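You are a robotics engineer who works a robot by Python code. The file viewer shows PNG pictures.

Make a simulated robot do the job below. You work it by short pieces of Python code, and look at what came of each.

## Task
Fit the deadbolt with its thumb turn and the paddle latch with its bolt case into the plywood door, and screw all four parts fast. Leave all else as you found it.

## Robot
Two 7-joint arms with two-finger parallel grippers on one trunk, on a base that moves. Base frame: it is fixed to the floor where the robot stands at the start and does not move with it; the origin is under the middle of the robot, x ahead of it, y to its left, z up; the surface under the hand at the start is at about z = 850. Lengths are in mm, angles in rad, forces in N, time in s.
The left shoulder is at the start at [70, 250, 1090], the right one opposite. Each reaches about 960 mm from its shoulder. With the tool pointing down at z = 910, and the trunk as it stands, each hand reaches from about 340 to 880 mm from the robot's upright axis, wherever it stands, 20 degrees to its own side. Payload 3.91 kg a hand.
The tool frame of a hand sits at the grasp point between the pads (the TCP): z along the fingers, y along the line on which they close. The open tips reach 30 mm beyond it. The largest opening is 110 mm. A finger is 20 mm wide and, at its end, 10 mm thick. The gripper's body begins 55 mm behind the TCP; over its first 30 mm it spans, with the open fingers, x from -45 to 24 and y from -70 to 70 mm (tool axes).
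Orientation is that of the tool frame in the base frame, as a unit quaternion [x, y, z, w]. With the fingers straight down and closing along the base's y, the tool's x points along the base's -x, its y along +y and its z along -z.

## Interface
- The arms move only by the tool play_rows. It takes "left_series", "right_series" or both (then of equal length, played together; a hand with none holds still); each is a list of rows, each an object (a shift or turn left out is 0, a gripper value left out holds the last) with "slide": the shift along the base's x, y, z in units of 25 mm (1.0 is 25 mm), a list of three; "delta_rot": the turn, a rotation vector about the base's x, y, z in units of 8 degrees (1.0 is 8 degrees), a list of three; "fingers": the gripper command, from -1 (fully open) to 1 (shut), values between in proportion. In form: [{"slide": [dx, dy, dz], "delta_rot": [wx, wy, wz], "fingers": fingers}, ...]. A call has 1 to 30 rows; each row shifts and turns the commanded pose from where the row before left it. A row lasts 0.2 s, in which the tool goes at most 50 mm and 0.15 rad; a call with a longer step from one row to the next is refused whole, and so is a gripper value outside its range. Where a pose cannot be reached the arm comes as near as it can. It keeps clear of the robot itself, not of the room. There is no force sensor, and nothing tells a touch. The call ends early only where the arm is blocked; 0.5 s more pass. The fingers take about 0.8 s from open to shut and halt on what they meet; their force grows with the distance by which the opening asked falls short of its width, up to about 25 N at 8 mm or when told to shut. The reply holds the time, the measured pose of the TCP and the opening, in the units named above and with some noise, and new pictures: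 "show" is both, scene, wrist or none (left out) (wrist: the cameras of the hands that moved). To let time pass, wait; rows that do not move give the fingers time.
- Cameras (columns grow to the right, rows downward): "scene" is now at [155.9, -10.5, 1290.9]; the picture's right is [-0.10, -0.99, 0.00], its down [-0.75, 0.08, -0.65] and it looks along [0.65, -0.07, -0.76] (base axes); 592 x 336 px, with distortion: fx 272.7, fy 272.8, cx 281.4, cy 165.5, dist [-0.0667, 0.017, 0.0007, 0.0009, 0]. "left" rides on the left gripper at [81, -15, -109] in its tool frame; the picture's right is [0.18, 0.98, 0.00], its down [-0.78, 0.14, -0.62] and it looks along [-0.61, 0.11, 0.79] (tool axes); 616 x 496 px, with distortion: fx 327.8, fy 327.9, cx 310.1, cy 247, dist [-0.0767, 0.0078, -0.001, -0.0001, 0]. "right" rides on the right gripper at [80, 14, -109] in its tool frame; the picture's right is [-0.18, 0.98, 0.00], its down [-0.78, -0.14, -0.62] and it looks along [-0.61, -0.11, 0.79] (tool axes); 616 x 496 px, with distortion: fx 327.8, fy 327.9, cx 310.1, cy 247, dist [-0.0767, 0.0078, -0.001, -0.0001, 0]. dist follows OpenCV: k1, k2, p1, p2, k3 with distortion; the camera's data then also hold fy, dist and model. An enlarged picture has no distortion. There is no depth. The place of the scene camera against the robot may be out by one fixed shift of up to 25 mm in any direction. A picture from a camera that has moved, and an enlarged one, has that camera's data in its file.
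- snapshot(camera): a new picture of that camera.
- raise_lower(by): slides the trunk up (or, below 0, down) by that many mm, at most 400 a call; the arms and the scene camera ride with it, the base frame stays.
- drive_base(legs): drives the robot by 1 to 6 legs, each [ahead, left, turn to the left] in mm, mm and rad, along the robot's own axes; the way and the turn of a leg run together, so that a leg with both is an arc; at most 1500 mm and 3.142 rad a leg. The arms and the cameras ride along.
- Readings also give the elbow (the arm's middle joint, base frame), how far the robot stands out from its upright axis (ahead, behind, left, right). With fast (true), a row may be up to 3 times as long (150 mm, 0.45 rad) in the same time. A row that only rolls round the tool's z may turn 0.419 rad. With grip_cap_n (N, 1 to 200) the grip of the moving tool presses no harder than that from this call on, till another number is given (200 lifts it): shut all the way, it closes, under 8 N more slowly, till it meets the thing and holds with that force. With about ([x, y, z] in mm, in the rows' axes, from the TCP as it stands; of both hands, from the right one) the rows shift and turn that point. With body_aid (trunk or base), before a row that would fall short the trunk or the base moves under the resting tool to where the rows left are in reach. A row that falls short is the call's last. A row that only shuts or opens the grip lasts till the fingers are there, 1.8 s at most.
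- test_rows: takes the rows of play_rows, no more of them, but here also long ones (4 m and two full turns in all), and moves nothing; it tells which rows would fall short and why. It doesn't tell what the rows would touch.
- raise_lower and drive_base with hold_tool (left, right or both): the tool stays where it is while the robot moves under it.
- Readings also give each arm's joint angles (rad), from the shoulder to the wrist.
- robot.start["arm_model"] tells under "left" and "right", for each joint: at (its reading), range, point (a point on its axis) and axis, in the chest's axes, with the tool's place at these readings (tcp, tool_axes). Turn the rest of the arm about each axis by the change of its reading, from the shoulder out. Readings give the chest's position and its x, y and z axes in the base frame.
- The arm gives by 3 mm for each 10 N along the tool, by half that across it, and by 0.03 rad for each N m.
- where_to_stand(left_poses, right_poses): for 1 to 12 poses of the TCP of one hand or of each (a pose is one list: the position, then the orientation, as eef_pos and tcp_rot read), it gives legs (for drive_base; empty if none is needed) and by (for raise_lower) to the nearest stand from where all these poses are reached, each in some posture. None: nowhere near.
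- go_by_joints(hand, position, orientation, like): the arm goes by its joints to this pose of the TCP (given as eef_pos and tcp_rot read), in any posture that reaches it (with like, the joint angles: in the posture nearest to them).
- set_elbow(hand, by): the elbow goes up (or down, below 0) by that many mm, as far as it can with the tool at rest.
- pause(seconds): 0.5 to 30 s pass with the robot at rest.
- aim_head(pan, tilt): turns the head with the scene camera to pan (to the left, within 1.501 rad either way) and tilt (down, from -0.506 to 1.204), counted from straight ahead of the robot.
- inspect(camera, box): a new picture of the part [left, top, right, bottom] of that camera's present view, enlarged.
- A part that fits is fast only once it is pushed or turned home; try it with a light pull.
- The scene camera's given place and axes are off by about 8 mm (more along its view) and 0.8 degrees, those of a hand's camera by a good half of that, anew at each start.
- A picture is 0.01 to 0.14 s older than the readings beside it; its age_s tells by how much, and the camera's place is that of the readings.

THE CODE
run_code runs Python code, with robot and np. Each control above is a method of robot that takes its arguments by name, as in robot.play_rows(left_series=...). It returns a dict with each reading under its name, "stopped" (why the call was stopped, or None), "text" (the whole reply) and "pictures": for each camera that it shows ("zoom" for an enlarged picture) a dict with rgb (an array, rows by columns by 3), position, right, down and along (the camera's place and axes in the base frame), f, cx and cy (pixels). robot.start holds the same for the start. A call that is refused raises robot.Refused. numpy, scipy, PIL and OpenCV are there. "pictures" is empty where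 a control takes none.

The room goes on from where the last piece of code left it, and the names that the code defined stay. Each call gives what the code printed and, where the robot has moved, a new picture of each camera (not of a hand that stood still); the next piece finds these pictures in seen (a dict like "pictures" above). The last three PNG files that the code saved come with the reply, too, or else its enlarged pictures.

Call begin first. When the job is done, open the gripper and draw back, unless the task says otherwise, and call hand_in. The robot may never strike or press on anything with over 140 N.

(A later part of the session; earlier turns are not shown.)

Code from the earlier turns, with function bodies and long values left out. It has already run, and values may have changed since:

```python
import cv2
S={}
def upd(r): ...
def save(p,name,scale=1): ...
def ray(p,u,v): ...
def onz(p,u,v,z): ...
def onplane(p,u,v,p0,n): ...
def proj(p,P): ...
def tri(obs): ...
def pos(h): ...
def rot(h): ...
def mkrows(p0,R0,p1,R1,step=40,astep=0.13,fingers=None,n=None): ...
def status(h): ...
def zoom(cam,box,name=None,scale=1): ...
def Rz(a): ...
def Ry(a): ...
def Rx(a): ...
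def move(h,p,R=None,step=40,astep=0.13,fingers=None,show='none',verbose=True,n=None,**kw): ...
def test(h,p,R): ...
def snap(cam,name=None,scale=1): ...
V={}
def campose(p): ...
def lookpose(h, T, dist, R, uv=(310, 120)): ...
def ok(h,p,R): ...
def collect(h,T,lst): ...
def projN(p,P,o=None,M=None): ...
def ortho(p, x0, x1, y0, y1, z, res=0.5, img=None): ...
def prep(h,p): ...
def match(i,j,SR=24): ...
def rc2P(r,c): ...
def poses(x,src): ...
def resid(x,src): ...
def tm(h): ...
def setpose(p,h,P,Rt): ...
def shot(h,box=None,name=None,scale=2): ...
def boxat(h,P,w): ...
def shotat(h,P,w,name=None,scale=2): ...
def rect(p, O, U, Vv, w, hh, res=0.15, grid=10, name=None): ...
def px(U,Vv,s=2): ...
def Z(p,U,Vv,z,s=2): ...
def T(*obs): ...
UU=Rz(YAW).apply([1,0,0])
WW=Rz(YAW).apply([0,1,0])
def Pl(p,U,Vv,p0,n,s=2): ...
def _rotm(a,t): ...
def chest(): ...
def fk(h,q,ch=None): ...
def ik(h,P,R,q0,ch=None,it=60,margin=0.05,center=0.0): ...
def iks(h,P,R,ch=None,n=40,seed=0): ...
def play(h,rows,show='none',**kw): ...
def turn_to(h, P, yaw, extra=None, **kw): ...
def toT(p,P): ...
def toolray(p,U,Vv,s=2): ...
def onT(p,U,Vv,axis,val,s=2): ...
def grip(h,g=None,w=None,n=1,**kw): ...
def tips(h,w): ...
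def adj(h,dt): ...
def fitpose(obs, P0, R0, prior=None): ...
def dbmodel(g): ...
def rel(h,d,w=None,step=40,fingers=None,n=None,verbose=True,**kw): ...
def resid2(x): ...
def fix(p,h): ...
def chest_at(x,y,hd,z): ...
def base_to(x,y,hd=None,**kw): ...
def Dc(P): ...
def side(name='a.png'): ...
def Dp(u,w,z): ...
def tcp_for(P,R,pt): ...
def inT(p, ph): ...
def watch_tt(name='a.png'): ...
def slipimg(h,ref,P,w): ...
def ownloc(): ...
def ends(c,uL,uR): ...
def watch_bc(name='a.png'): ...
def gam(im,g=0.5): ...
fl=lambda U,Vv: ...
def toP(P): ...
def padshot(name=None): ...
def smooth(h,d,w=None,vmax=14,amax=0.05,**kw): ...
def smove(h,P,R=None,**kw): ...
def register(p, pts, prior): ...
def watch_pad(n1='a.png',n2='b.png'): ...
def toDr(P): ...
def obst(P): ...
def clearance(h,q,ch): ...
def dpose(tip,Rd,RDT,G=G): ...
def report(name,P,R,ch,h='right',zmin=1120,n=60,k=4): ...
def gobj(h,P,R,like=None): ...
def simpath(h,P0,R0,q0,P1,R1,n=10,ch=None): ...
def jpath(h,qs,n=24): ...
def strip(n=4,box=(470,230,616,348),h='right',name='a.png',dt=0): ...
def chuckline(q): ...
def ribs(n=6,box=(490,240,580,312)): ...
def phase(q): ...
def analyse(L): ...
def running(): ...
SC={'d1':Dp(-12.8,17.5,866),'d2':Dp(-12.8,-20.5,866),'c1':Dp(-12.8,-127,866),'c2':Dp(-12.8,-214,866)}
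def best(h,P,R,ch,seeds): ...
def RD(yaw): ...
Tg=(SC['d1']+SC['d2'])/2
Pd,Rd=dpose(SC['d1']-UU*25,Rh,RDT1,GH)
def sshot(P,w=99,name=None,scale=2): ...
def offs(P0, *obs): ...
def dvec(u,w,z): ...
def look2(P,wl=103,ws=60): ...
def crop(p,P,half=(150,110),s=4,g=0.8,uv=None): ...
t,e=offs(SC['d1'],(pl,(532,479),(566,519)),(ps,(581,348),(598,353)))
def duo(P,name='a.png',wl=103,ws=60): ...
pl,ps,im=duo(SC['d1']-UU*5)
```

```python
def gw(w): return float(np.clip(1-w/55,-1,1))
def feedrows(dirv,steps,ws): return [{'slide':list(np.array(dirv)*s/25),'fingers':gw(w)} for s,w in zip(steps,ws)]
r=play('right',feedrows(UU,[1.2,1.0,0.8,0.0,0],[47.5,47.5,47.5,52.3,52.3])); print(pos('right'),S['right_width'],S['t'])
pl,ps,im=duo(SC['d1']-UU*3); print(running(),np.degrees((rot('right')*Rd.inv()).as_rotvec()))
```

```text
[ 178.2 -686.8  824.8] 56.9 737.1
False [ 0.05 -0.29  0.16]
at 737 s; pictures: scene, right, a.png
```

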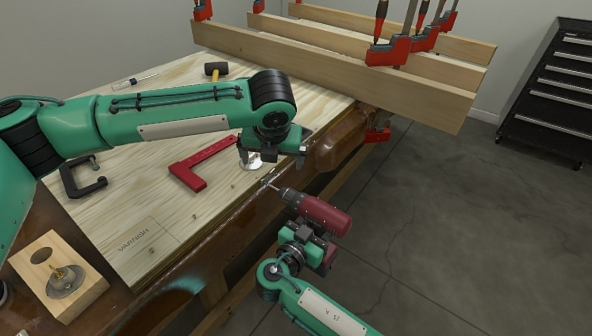

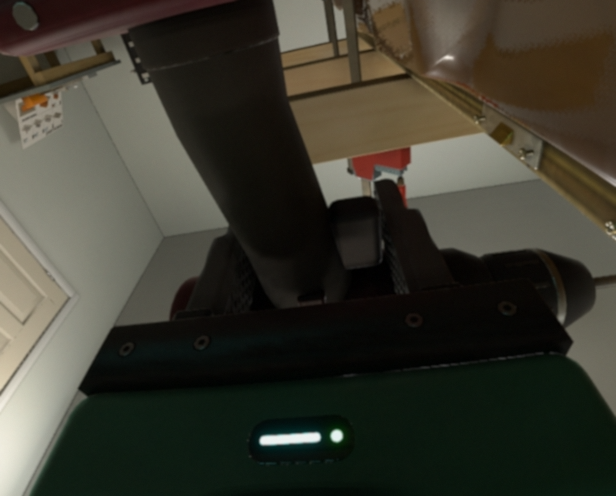

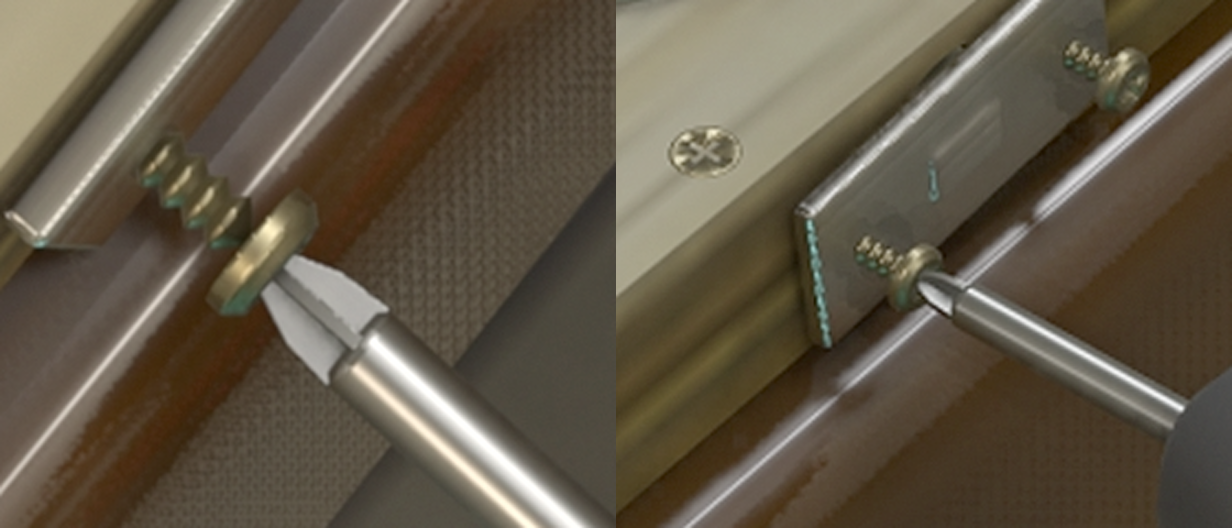

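```python
pl,ps=look2(Tg-UU*3,110,60); save(pl,'l.png',2); save(gam(ps['rgb'],0.7),'s.png',2)
r=upd(robot.play_rows(right_series=[{}])); print(S['right_width'],pos('right'))
```

```text
56.9 [ 178.2 -686.6  824.8]
at 737 s; pictures: scene, l.png, s.png
```

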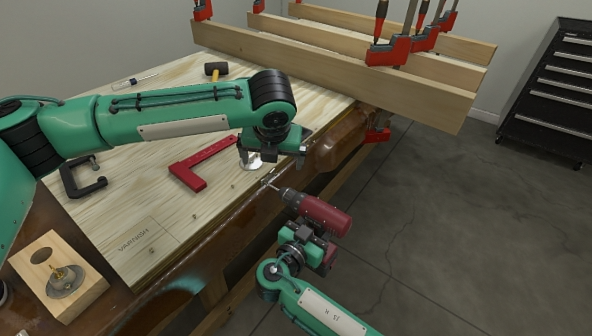

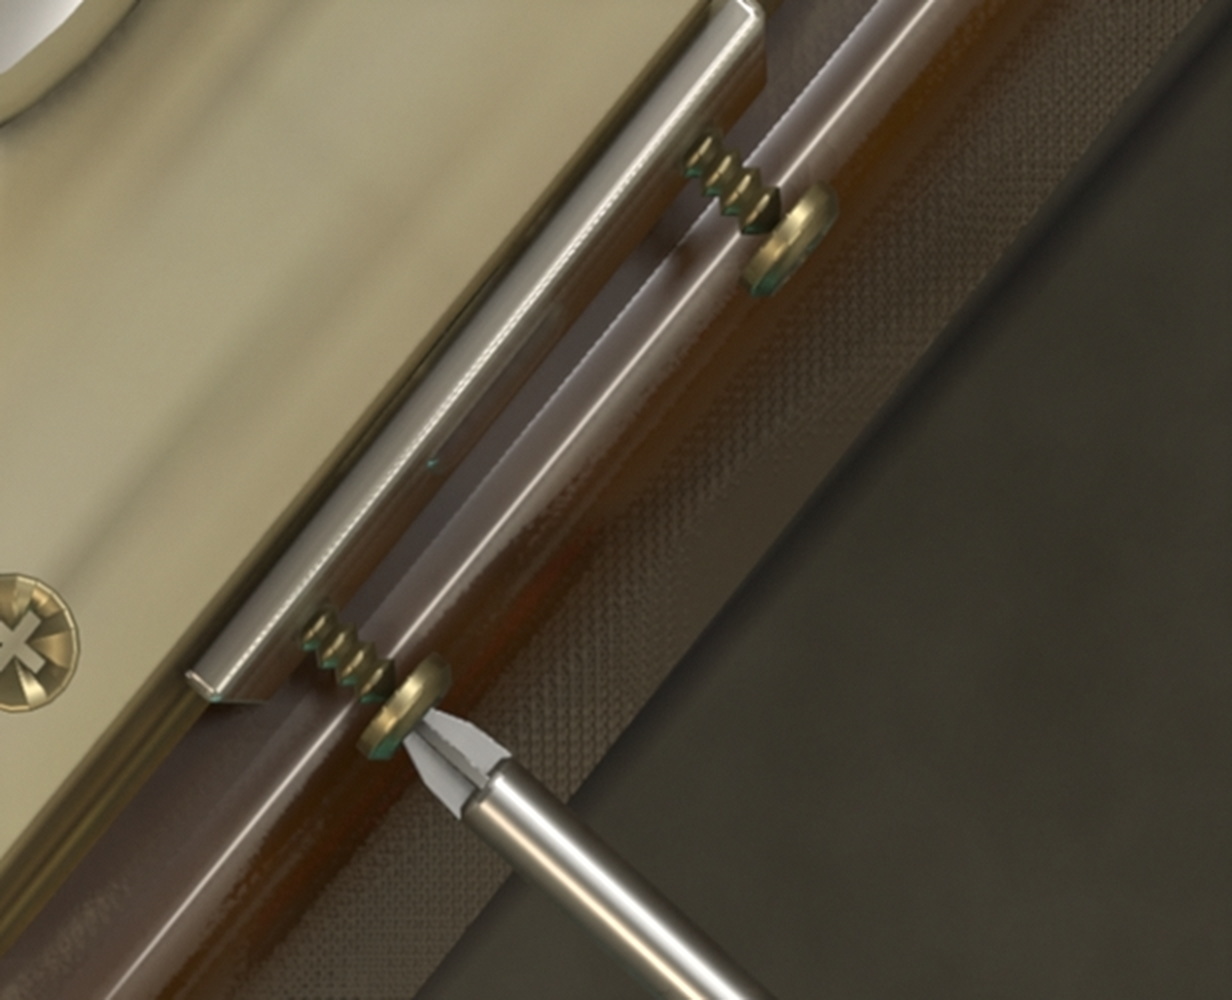

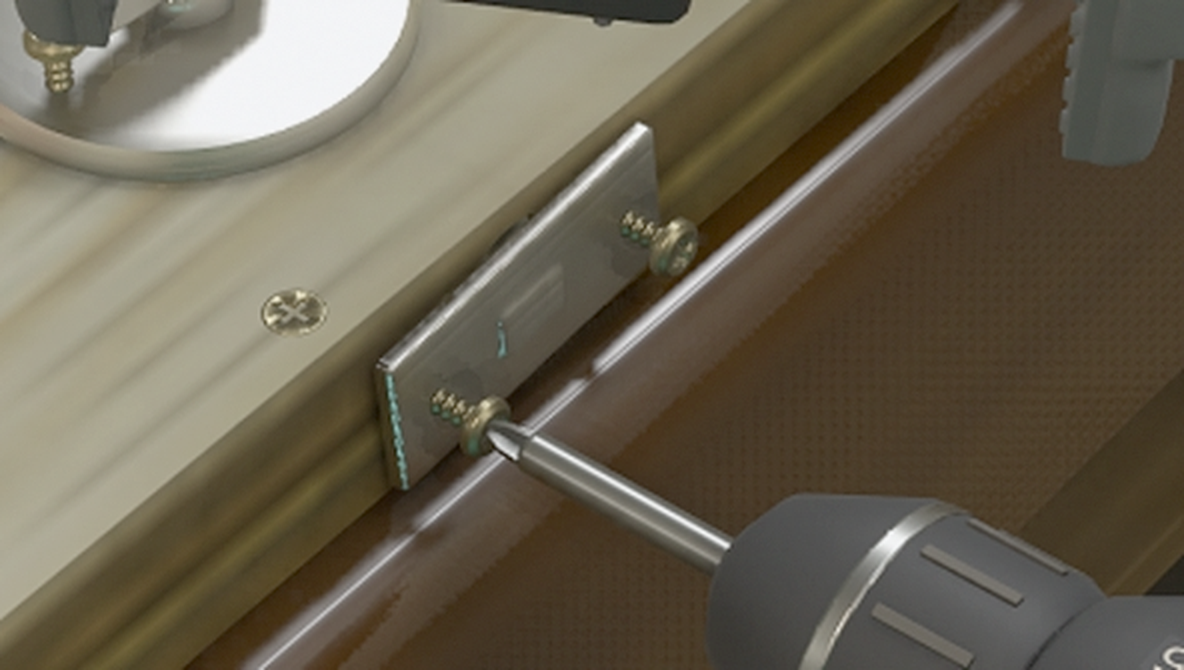

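```python
smooth('right',dvec(-5,0,0),vmax=2)
pl,ps=look2(Tg-UU*3,110,60); save(pl,'l.png',2); save(gam(ps['rgb'],0.7),'s.png',2); print(running())
```

```text
right at [ 176.  -686.2  824.6] w 55.4
False
at 739 s; pictures: scene, right, l.png, s.png
```

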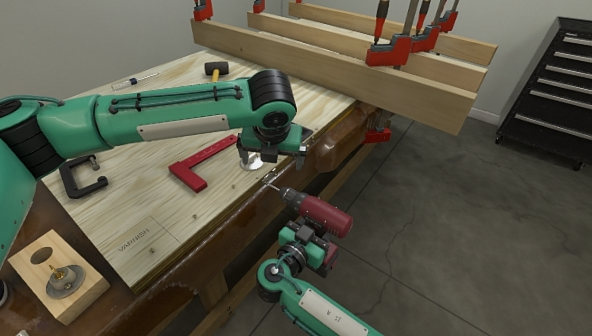

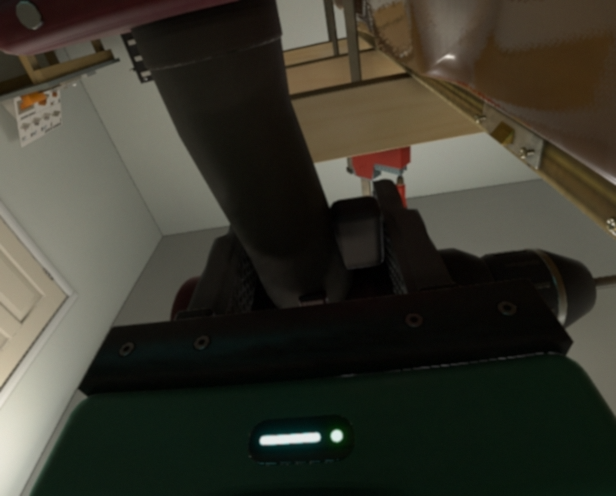

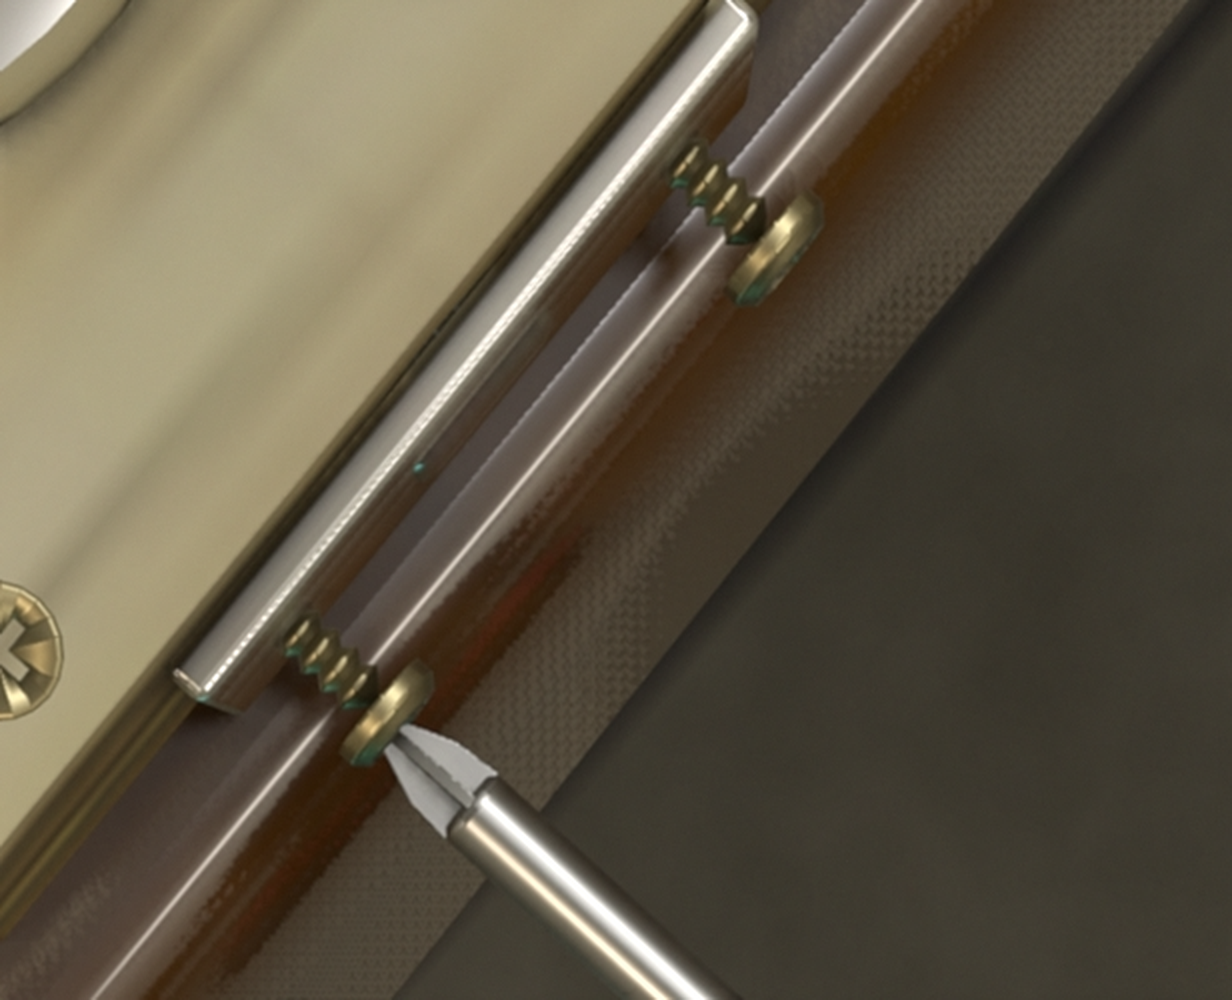

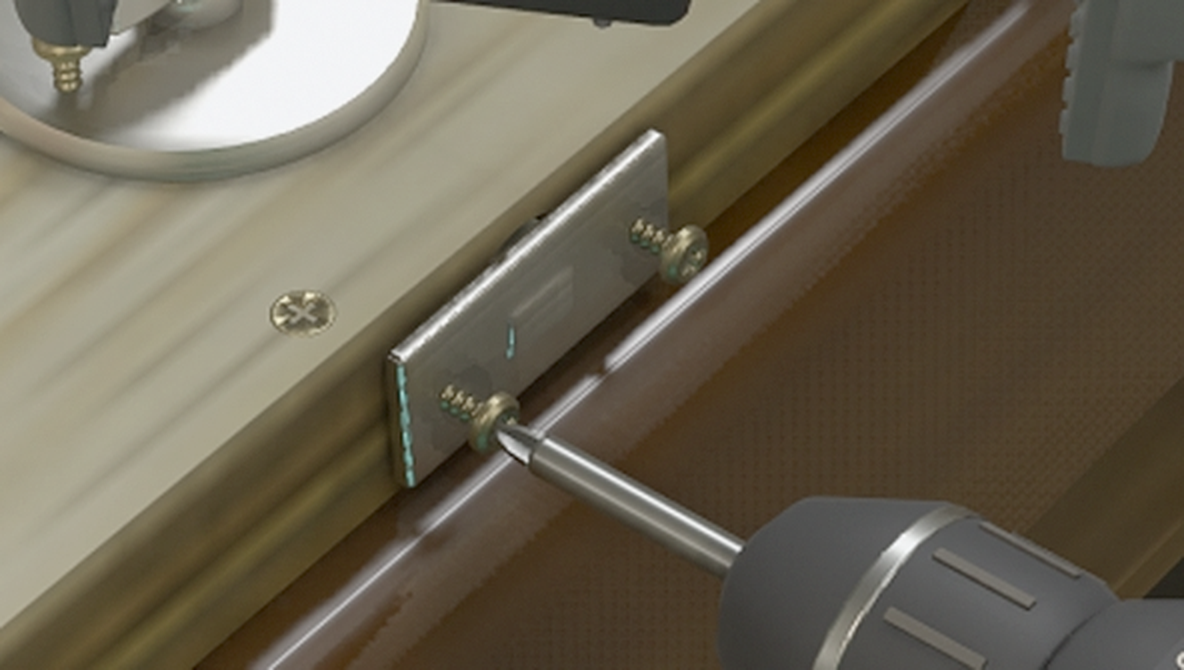

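```python
smooth('right',dvec(-12,0,0),vmax=3)
grip('right',w=51.8,n=4)
pl,ps=look2(Tg-UU*3,110,60); save(gam(ps['rgb'],0.7),'s.png',2)
Ptip=SC['d1']-UU*14
box=boxat('left',Ptip,103)
def bitseq(n):
    L=[robot.inspect(camera='left',box=box)['pictures']['zoom'] for i in range(n)]
    ag=np.array([q['age_s'] for q in L])*1000; ns=[]
    for i in range(n-1):
        da=ag[i+1]-ag[i]; c=[(abs(((dt-da)/33.333)-round((dt-da)/33.333)),dt,round((dt-da)/33.333)) for dt in range(70,170,10)]; ns.append(min(c)[2])
    return L,ns
grip('right',w=49.5,n=4)
L,ns=bitseq(12); print(ns)
r=upd(robot.play_rows(right_series=[{}])); print(S['right_width'])
grip('right',w=52.5,n=4); print(running())
V['bit']=(L,ns)
ims=[rect(fix(q,'left'),Ptip+WW*2,WW*-1,UU,12,20,res=0.06,grid=0) for q in L]
save(np.vstack([np.hstack(ims[:6]),np.hstack(ims[6:])]),'a.png')
```

```text
right at [ 164.9 -685.   825.3] w 55.5
right width 55.5
right width 51.4
[3, 3, 3, 3, 3, 3, 3, 3, 3, 3, 3]
51.4
right width 51.7
False
at 744 s; pictures: scene, right, s.png, a.png
```

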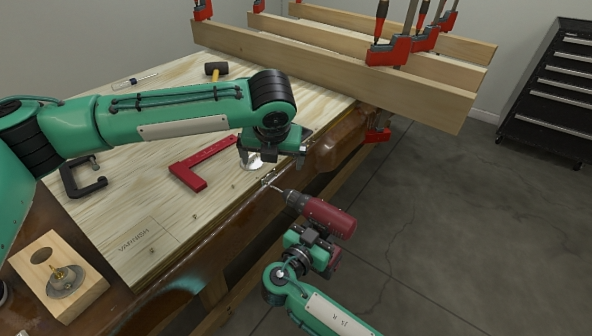

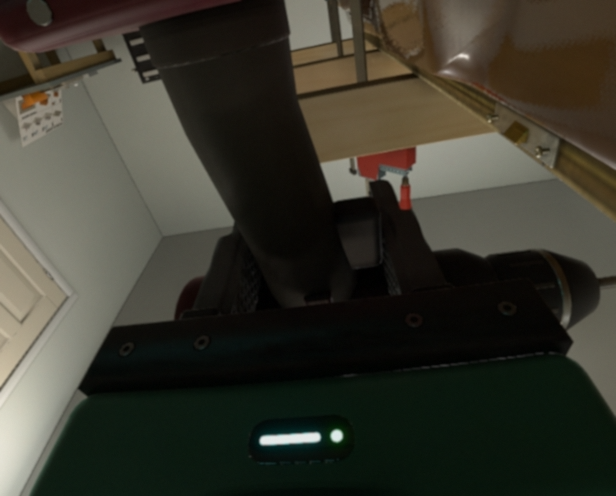

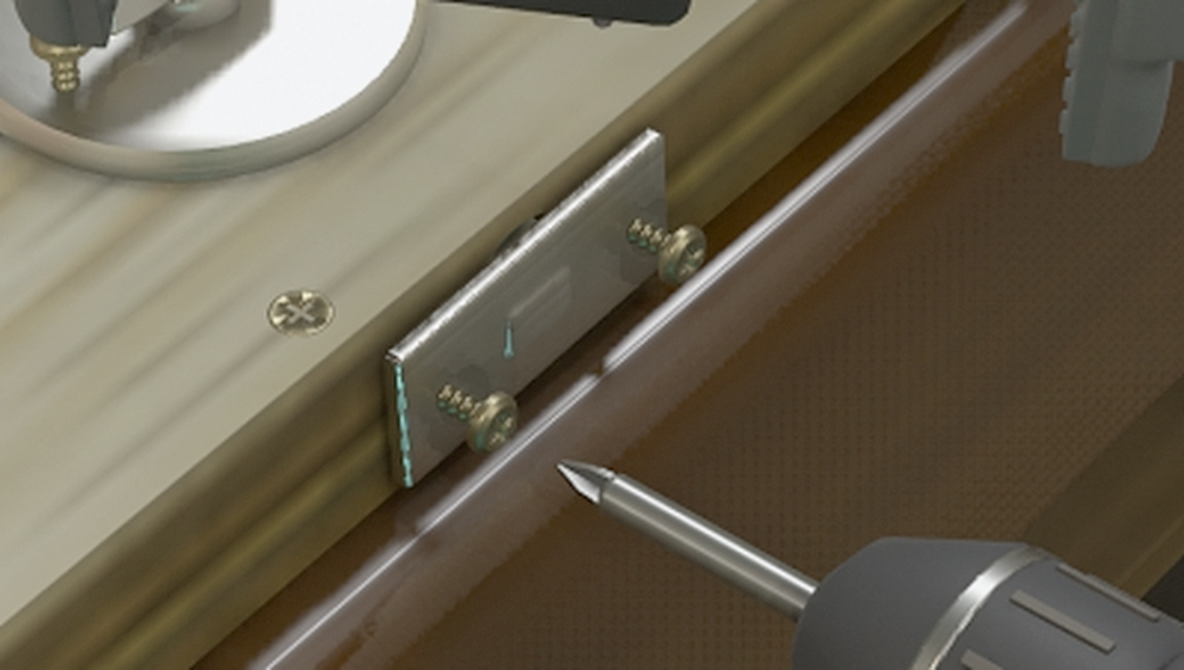

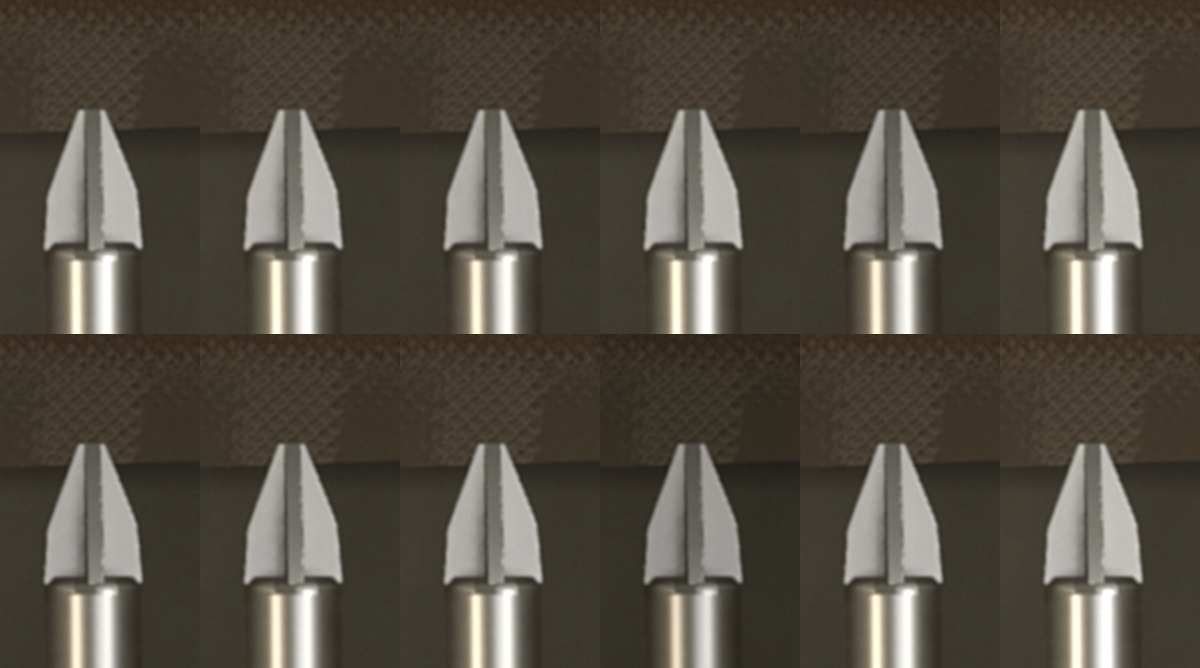

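```python
for wa in (48.3,47.5,46.7):
    grip('right',w=wa,n=4)
    if running(): break
L,ns=bitseq(12); print(ns,[q['age_s'] for q in L])
r=upd(robot.play_rows(right_series=[{}])); print(S['right_width'])
grip('right',w=53,n=4); print(running())
V['bit']=(L,ns)
ims=[rect(fix(q,'left'),Ptip+WW*2,WW*-1,UU,12,20,res=0.06,grid=0) for q in L]
save(np.vstack([np.hstack(ims[:6]),np.hstack(ims[6:])]),'a.png')
```

```text
right width 51.4
right width 49.2
[3, 3, 2, 3, 3, 2, 3, 3, 2, 3, 3] [0.108, 0.108, 0.098, 0.111, 0.1, 0.08, 0.103, 0.093, 0.093, 0.106, 0.096, 0.096]
49.2
right width 53.3
True
at 749 s; pictures: scene, right, a.png
```

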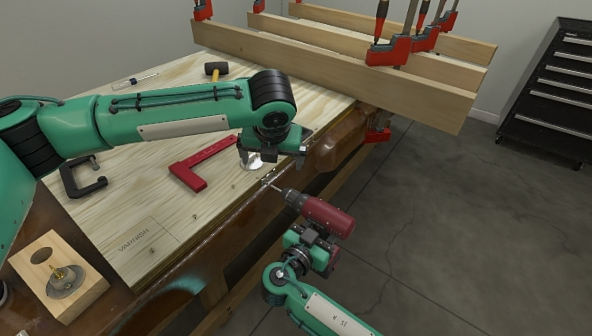

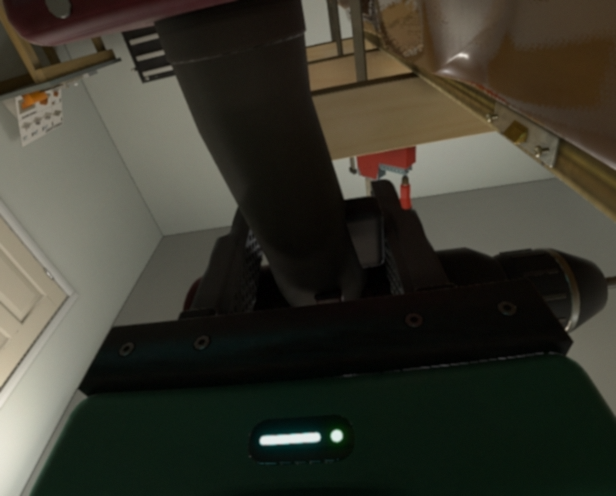

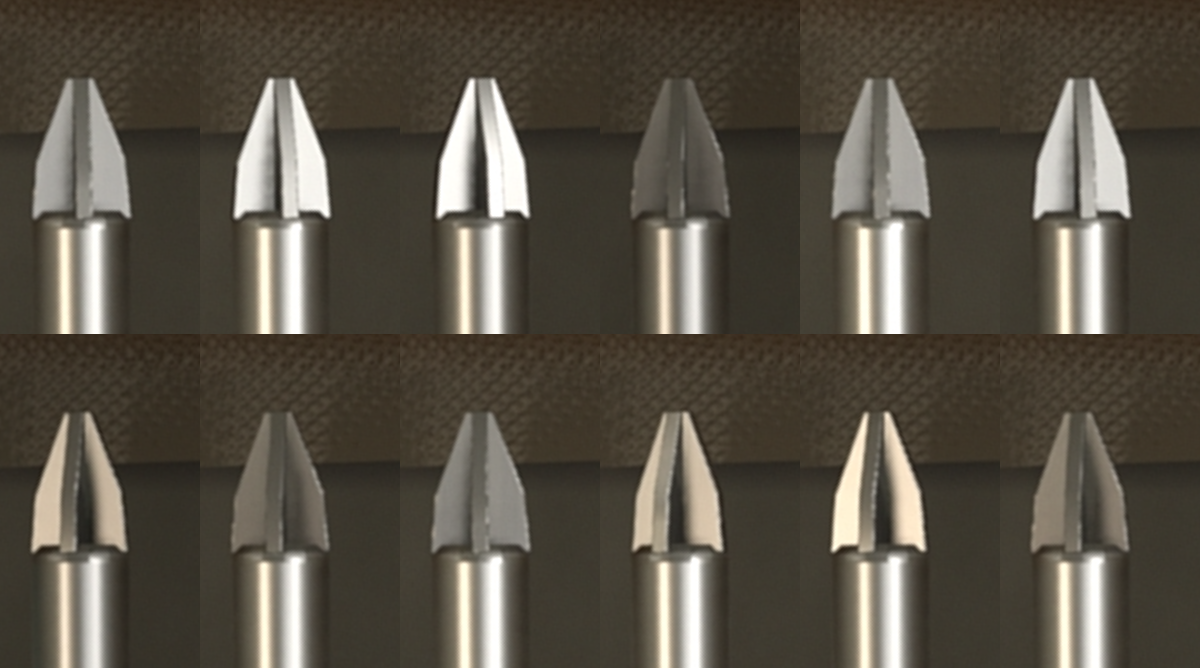

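```python
box=boxat('left',Ptip,103)
L,ns=bitseq(12); print(ns,[q['age_s'] for q in L])
V['bit2']=(L,ns)
ims=[rect(fix(q,'left'),Ptip+WW*2,WW*-1,UU,12,20,res=0.06,grid=0) for q in L]
save(np.vstack([np.hstack(ims[:6]),np.hstack(ims[6:])]),'a.png')
grip('right',w=56.5,n=3); print(running())
```

```text
[3, 2, 3, 3, 2, 3, 3, 2, 3, 3, 2] [0.08, 0.09, 0.113, 0.093, 0.082, 0.105, 0.095, 0.095, 0.108, 0.108, 0.098, 0.111]
right width 56.8
True
at 755 s; pictures: scene, right, a.png
```

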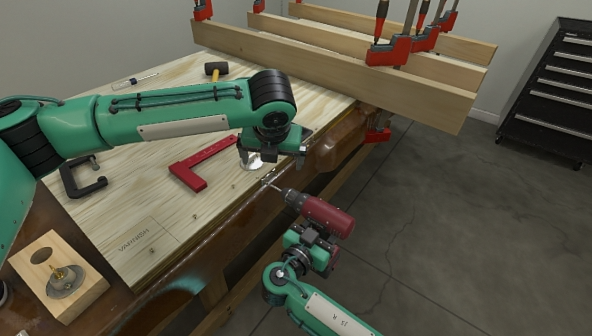

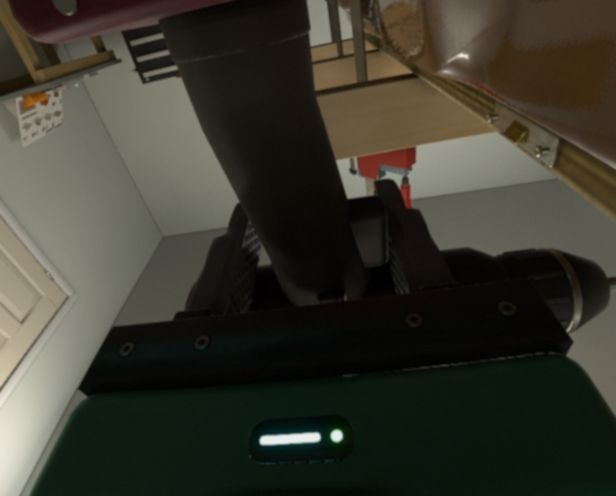

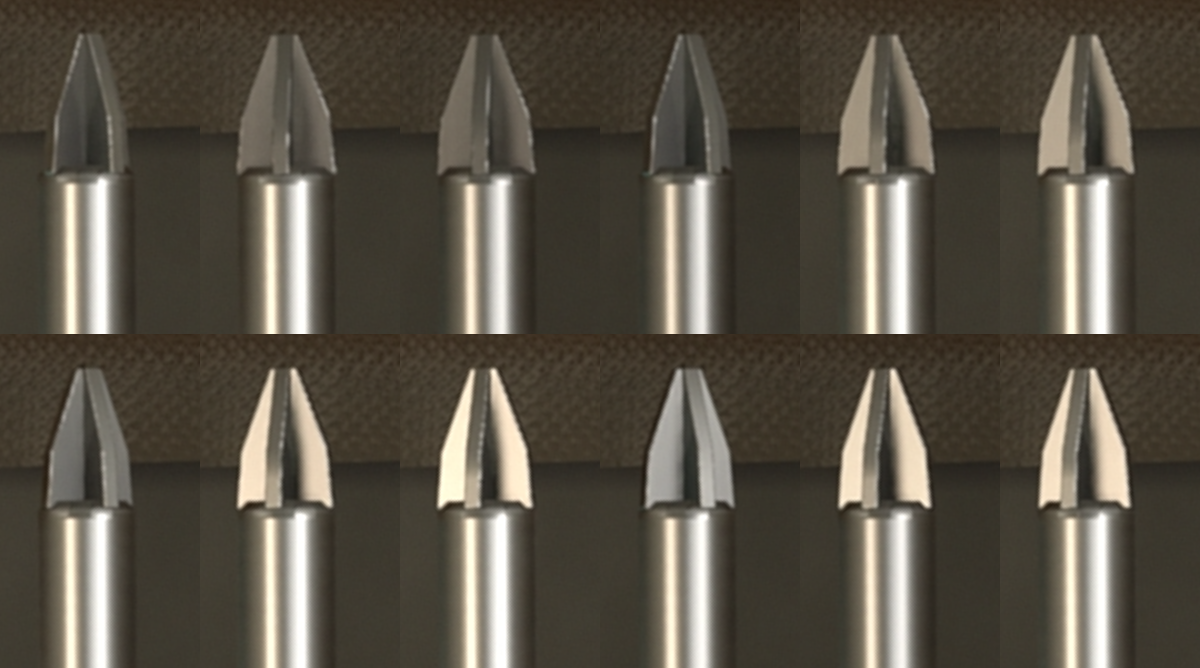

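```python
grip('right',g=1,n=3); grip('right',w=52,n=4); print('run',running())
for wa in (49,48.6,48.2,47.8):
    grip('right',w=55,n=2)
    grip('right',w=wa,n=4)
    if running(): break
L,ns=bitseq(12); print(ns)
V['bit3']=(L,ns)
ims=[rect(fix(q,'left'),Ptip+WW*2,WW*-1,UU,12,20,res=0.06,grid=0) for q in L]
save(np.vstack([np.hstack(ims[:6]),np.hstack(ims[6:])]),'a.png')
grip('right',g=1,n=3); grip('right',w=52,n=4); print('run',running())
```

```text
right width 44.7
right width 53.5
run False
right width 55.7
right width 51.1
right width 55.5
right width 51.1
right width 54.7
right width 51.0
right width 54.9
right width 50.8
[3, 3, 3, 3, 3, 3, 3, 3, 3, 3, 3]
right width 44.5
right width 51.2
run True
at 770 s; pictures: scene, right, a.png
```

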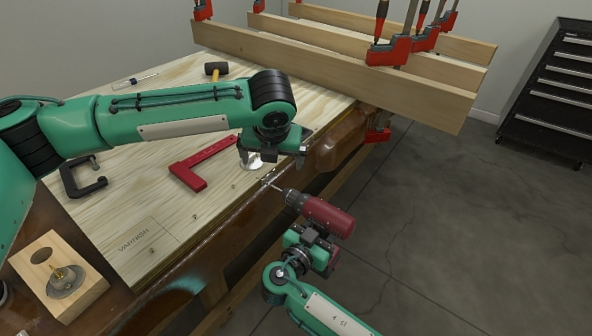

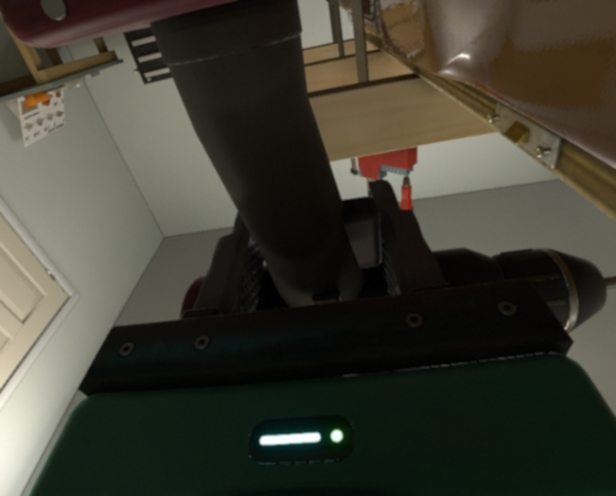

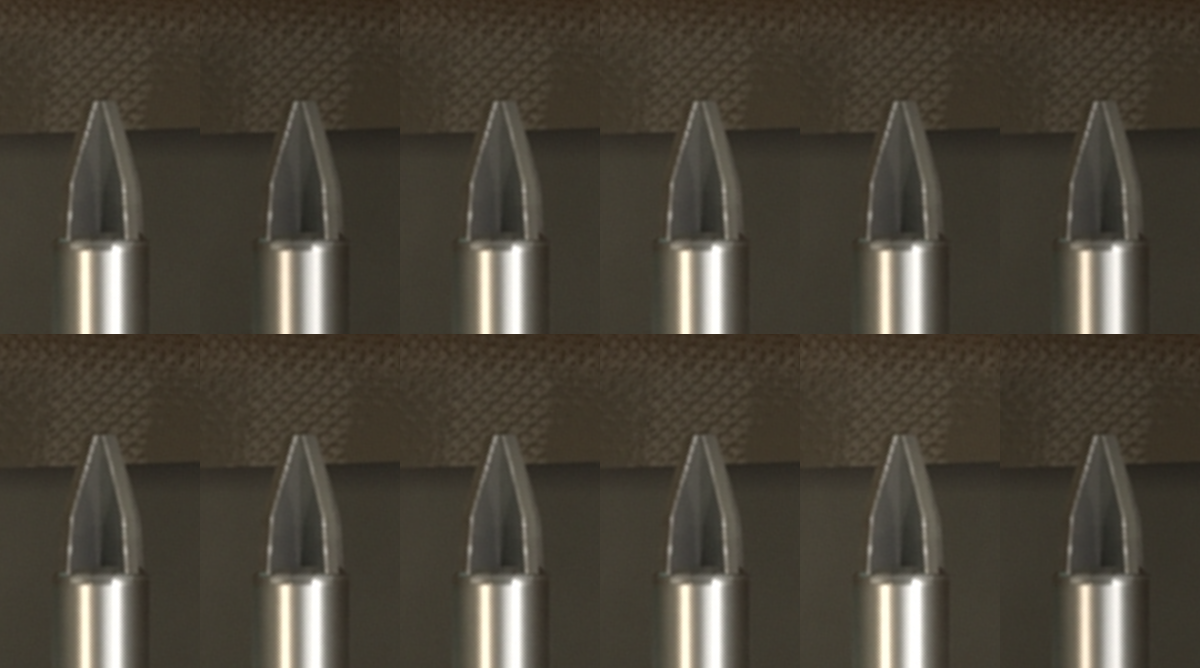

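```python
p=snap('scene'); u,v=proj(ps,Ptip)
# scene box round the tip, from the last scene zoom
Pt=Pl(ps,575,472,SC['d1'],[0,0,1]); u,v=proj(p,Pt); sb=[int(u-20),int(v-11),int(u+20),int(v+12)]
seq=[]
for i in range(8):
    seq.append(robot.inspect(camera='left',box=box)['pictures']['zoom']); seq.append(robot.inspect(camera='scene',box=sb)['pictures']['zoom'])
print([q['age_s'] for q in seq]); V['seq']=seq
grip('right',g=1,n=3); grip('right',w=54,n=4); print('run',running())
a=robot.inspect(camera='left',box=box)['pictures']['zoom']; b=robot.inspect(camera='scene',box=sb)['pictures']['zoom']; print(a['age_s'],b['age_s'])
seq2=seq+[a,b]
top=[cv2.resize(rect(fix(q,'left'),Ptip+WW*2+UU*2,WW*-1,UU,12,20,res=0.06,grid=0),(135,225)) for q in seq2[0::2]]
bot=[cv2.resize(gam(rect(q,Pt-UU*2,WW*-1,UU,14,22,res=0.06,grid=0),0.7),(135,225)) for q in seq2[1::2]]
save(np.vstack([np.hstack(top),np.hstack(bot)]),'a.png')
```

```text
[0.088, 0.11, 0.101, 0.113, 0.091, 0.112, 0.094, 0.082, 0.103, 0.115, 0.106, 0.084, 0.085, 0.097, 0.098, 0.11]
right width 44.7
right width 53.8
run False
0.093 0.081
at 775 s; pictures: scene, right, a.png
```

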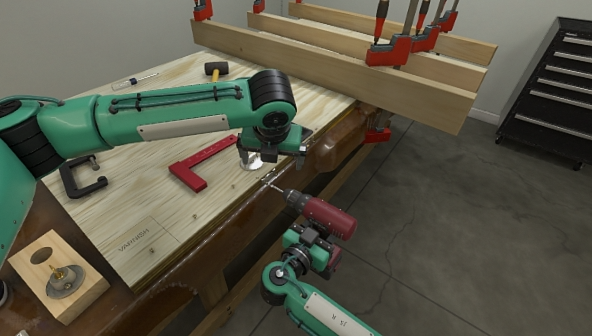

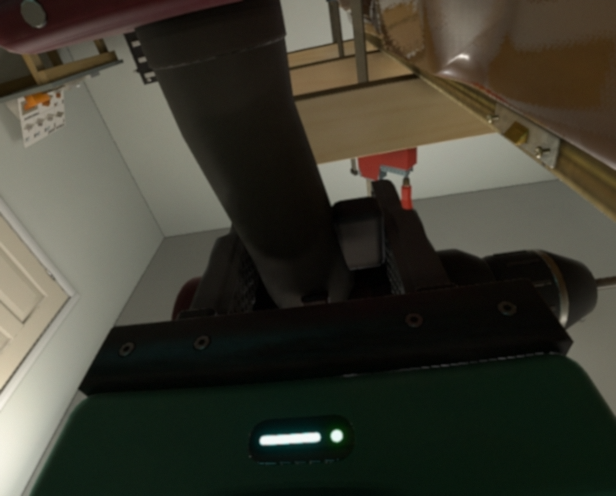

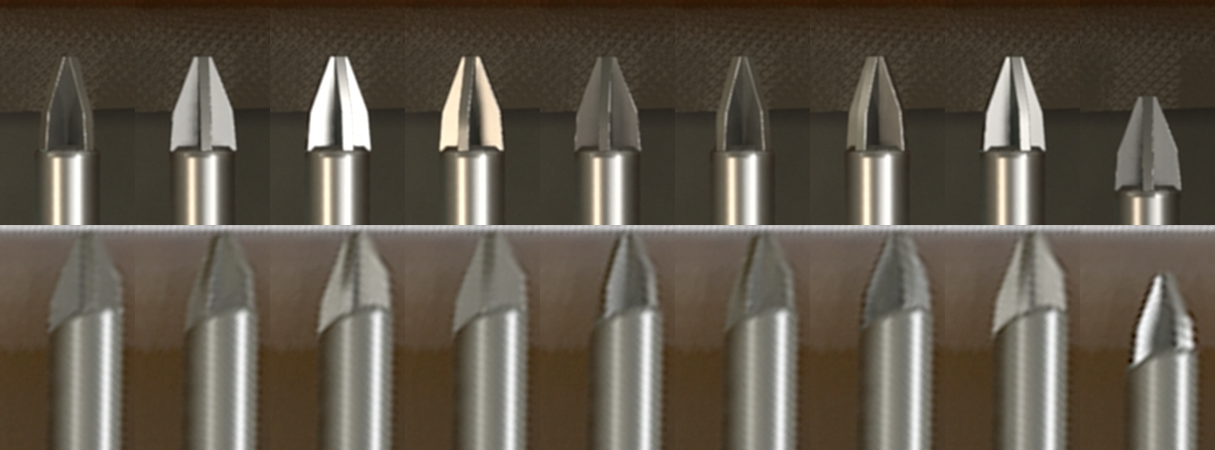

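```python
grip('right',w=50.5,n=3); print(running())
P=SC['d1']-UU*6
pl1,ps1,im1=duo(P,None)
grip('right',g=1,n=3)
pl2,ps2,im2=duo(P,None)
grip('right',w=54,n=4); print(running())
grip('right',w=50.5,n=3); print(running())
pl3,ps3,im3=duo(P,None)
save(np.vstack([im1,im2,im3]),'a.png')
```

```text
right width 52.4
False
right width 45.0
right width 54.4
False
right width 52.3
False
at 780 s; pictures: scene, right, a.png
```

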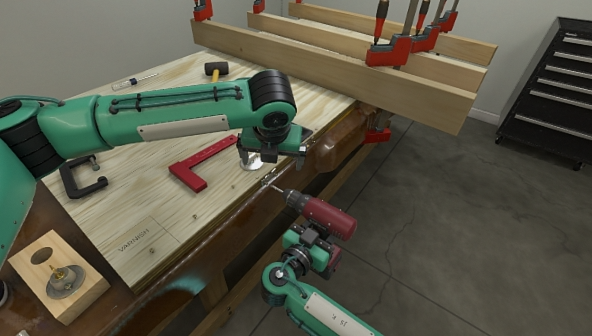

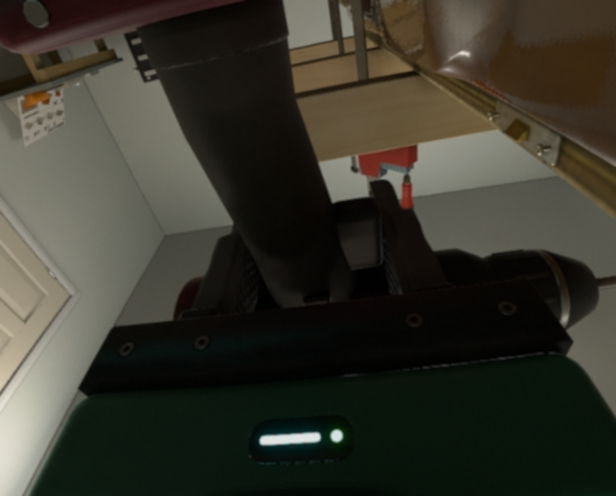

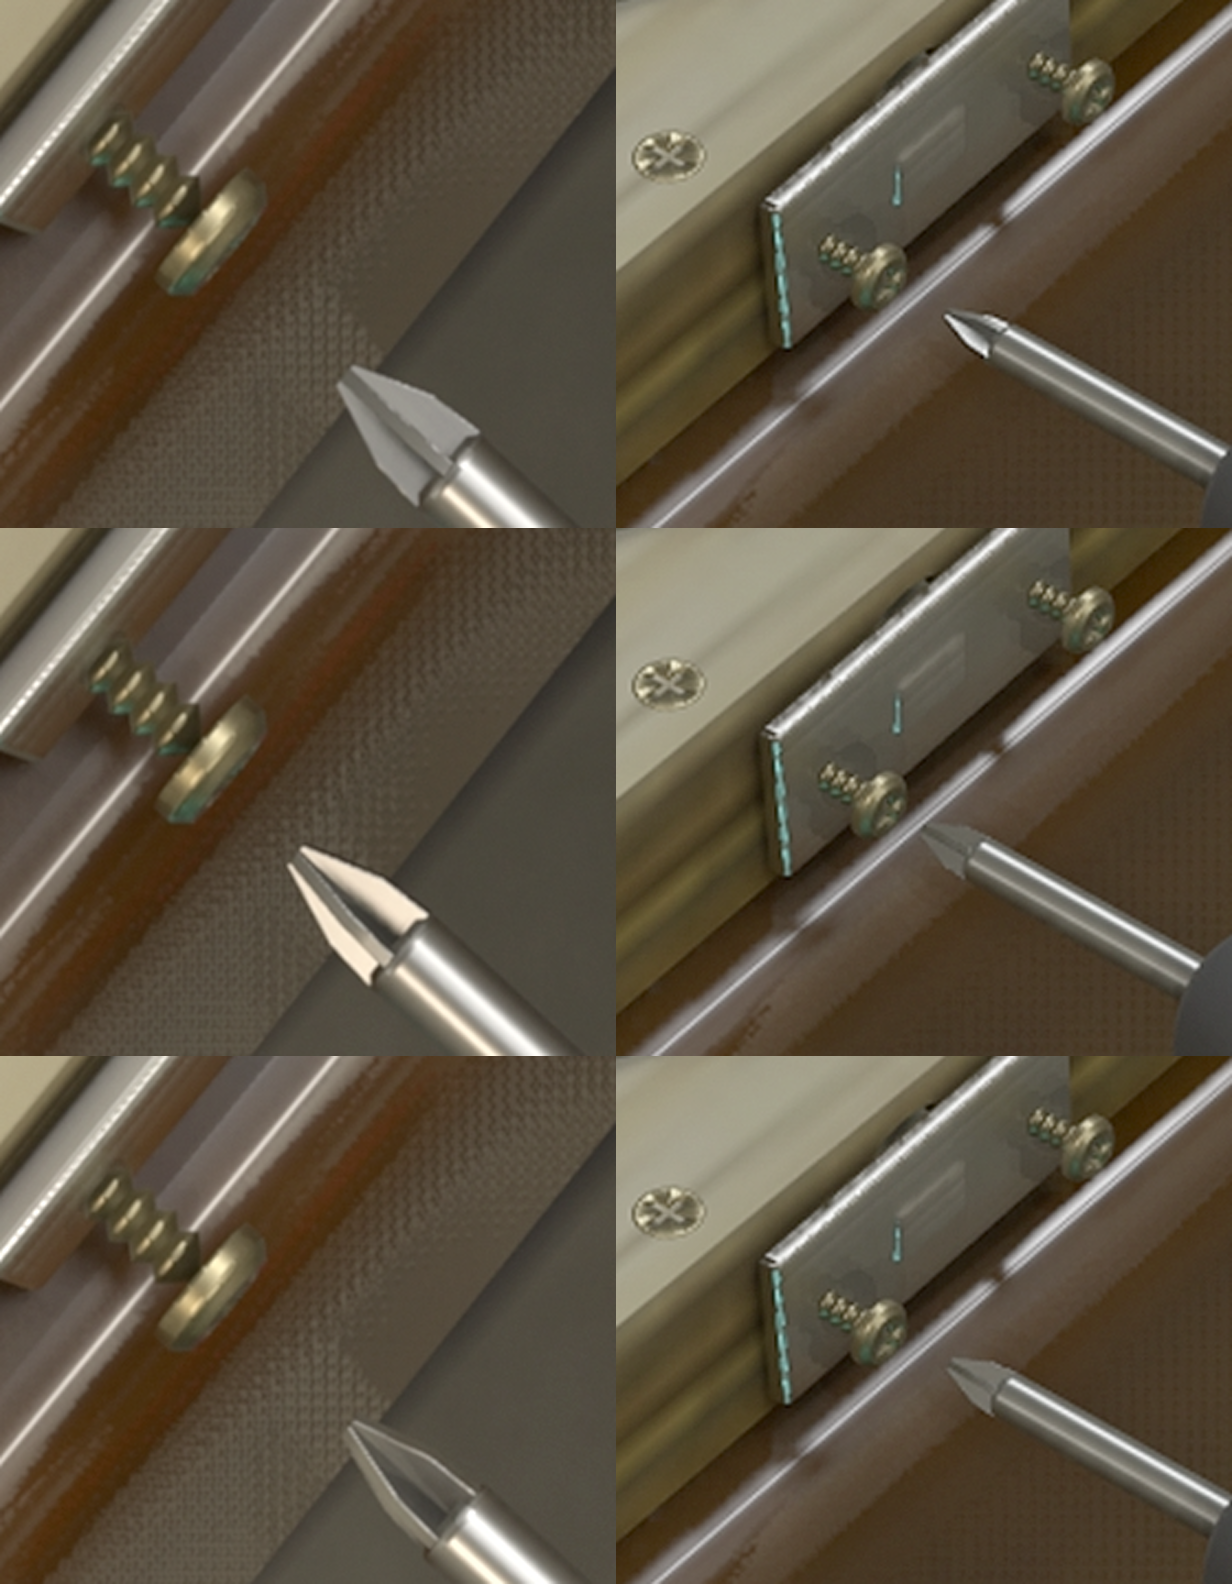

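```python
def offd(P0,pl,ps,sl,tl,ss,ts):
    k=2/2.2; t,e=offs(P0,(pl,np.array(sl)*k,np.array(tl)*k),(ps,np.array(ss)*k,np.array(ts)*k)); print('offset',t.round(2),'res %.2f'%e); return t
offd(SC['d1'],pl1,ps1,(228,246),(344,375),(888,280),(947,316))
offd(SC['d1'],pl2,ps2,(228,246),(295,328),(888,280),(922,300))
t=offd(SC['d1'],pl3,ps3,(228,246),(349,371),(888,280),(950,308))
```

```text
offset [-10.12   0.89   0.41] res 0.51
offset [-6.14  0.84  0.79] res 0.31
offset [-10.25   0.52   1.59] res 0.78
at 780 s; pictures: none, as the robot has not moved
```

```python
smooth('right',dvec(9.5,-0.7,-0.8),vmax=4)
pl,ps,im=duo(SC['d1']-UU*3); print(running())
```

```text
right at [ 173.  -687.4  823.4] w 52.3
False
at 781 s; pictures: scene, right, a.png
```

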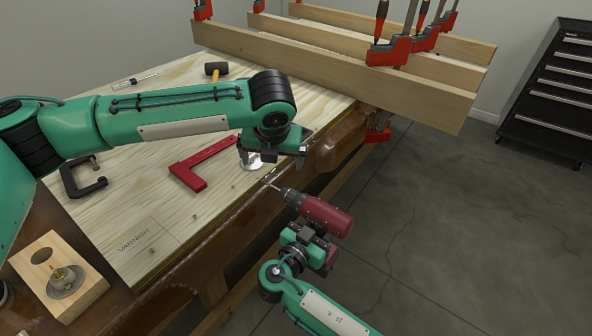

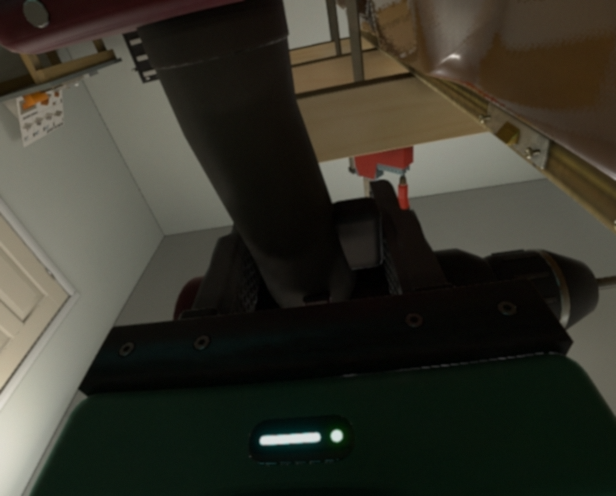

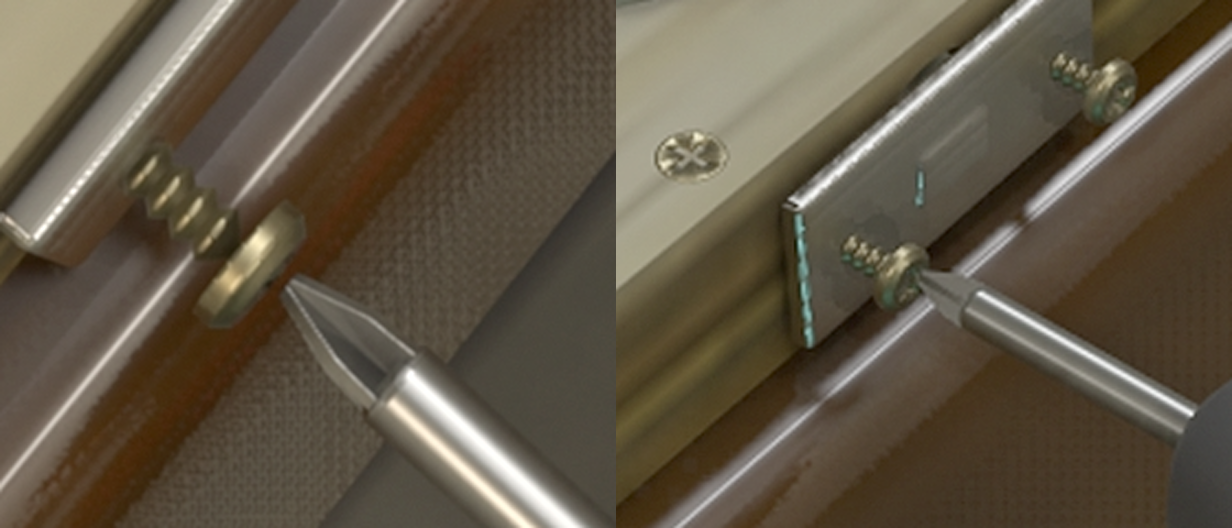

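```python
t=offd(SC['d1'],pl,ps,(268,278),(291,285),(910,279),(919,274))
smooth('right',dvec(-t[0]+2.2,-t[1],-t[2]+0.6),vmax=2)
pl,ps,im=duo(SC['d1']-UU*3); print(running())
```

```text
offset [-1.33 -0.56  1.22] res 0.78
right at [ 175.3 -686.2  823.8] w 52.3
False
at 782 s; pictures: scene, right, a.png
```

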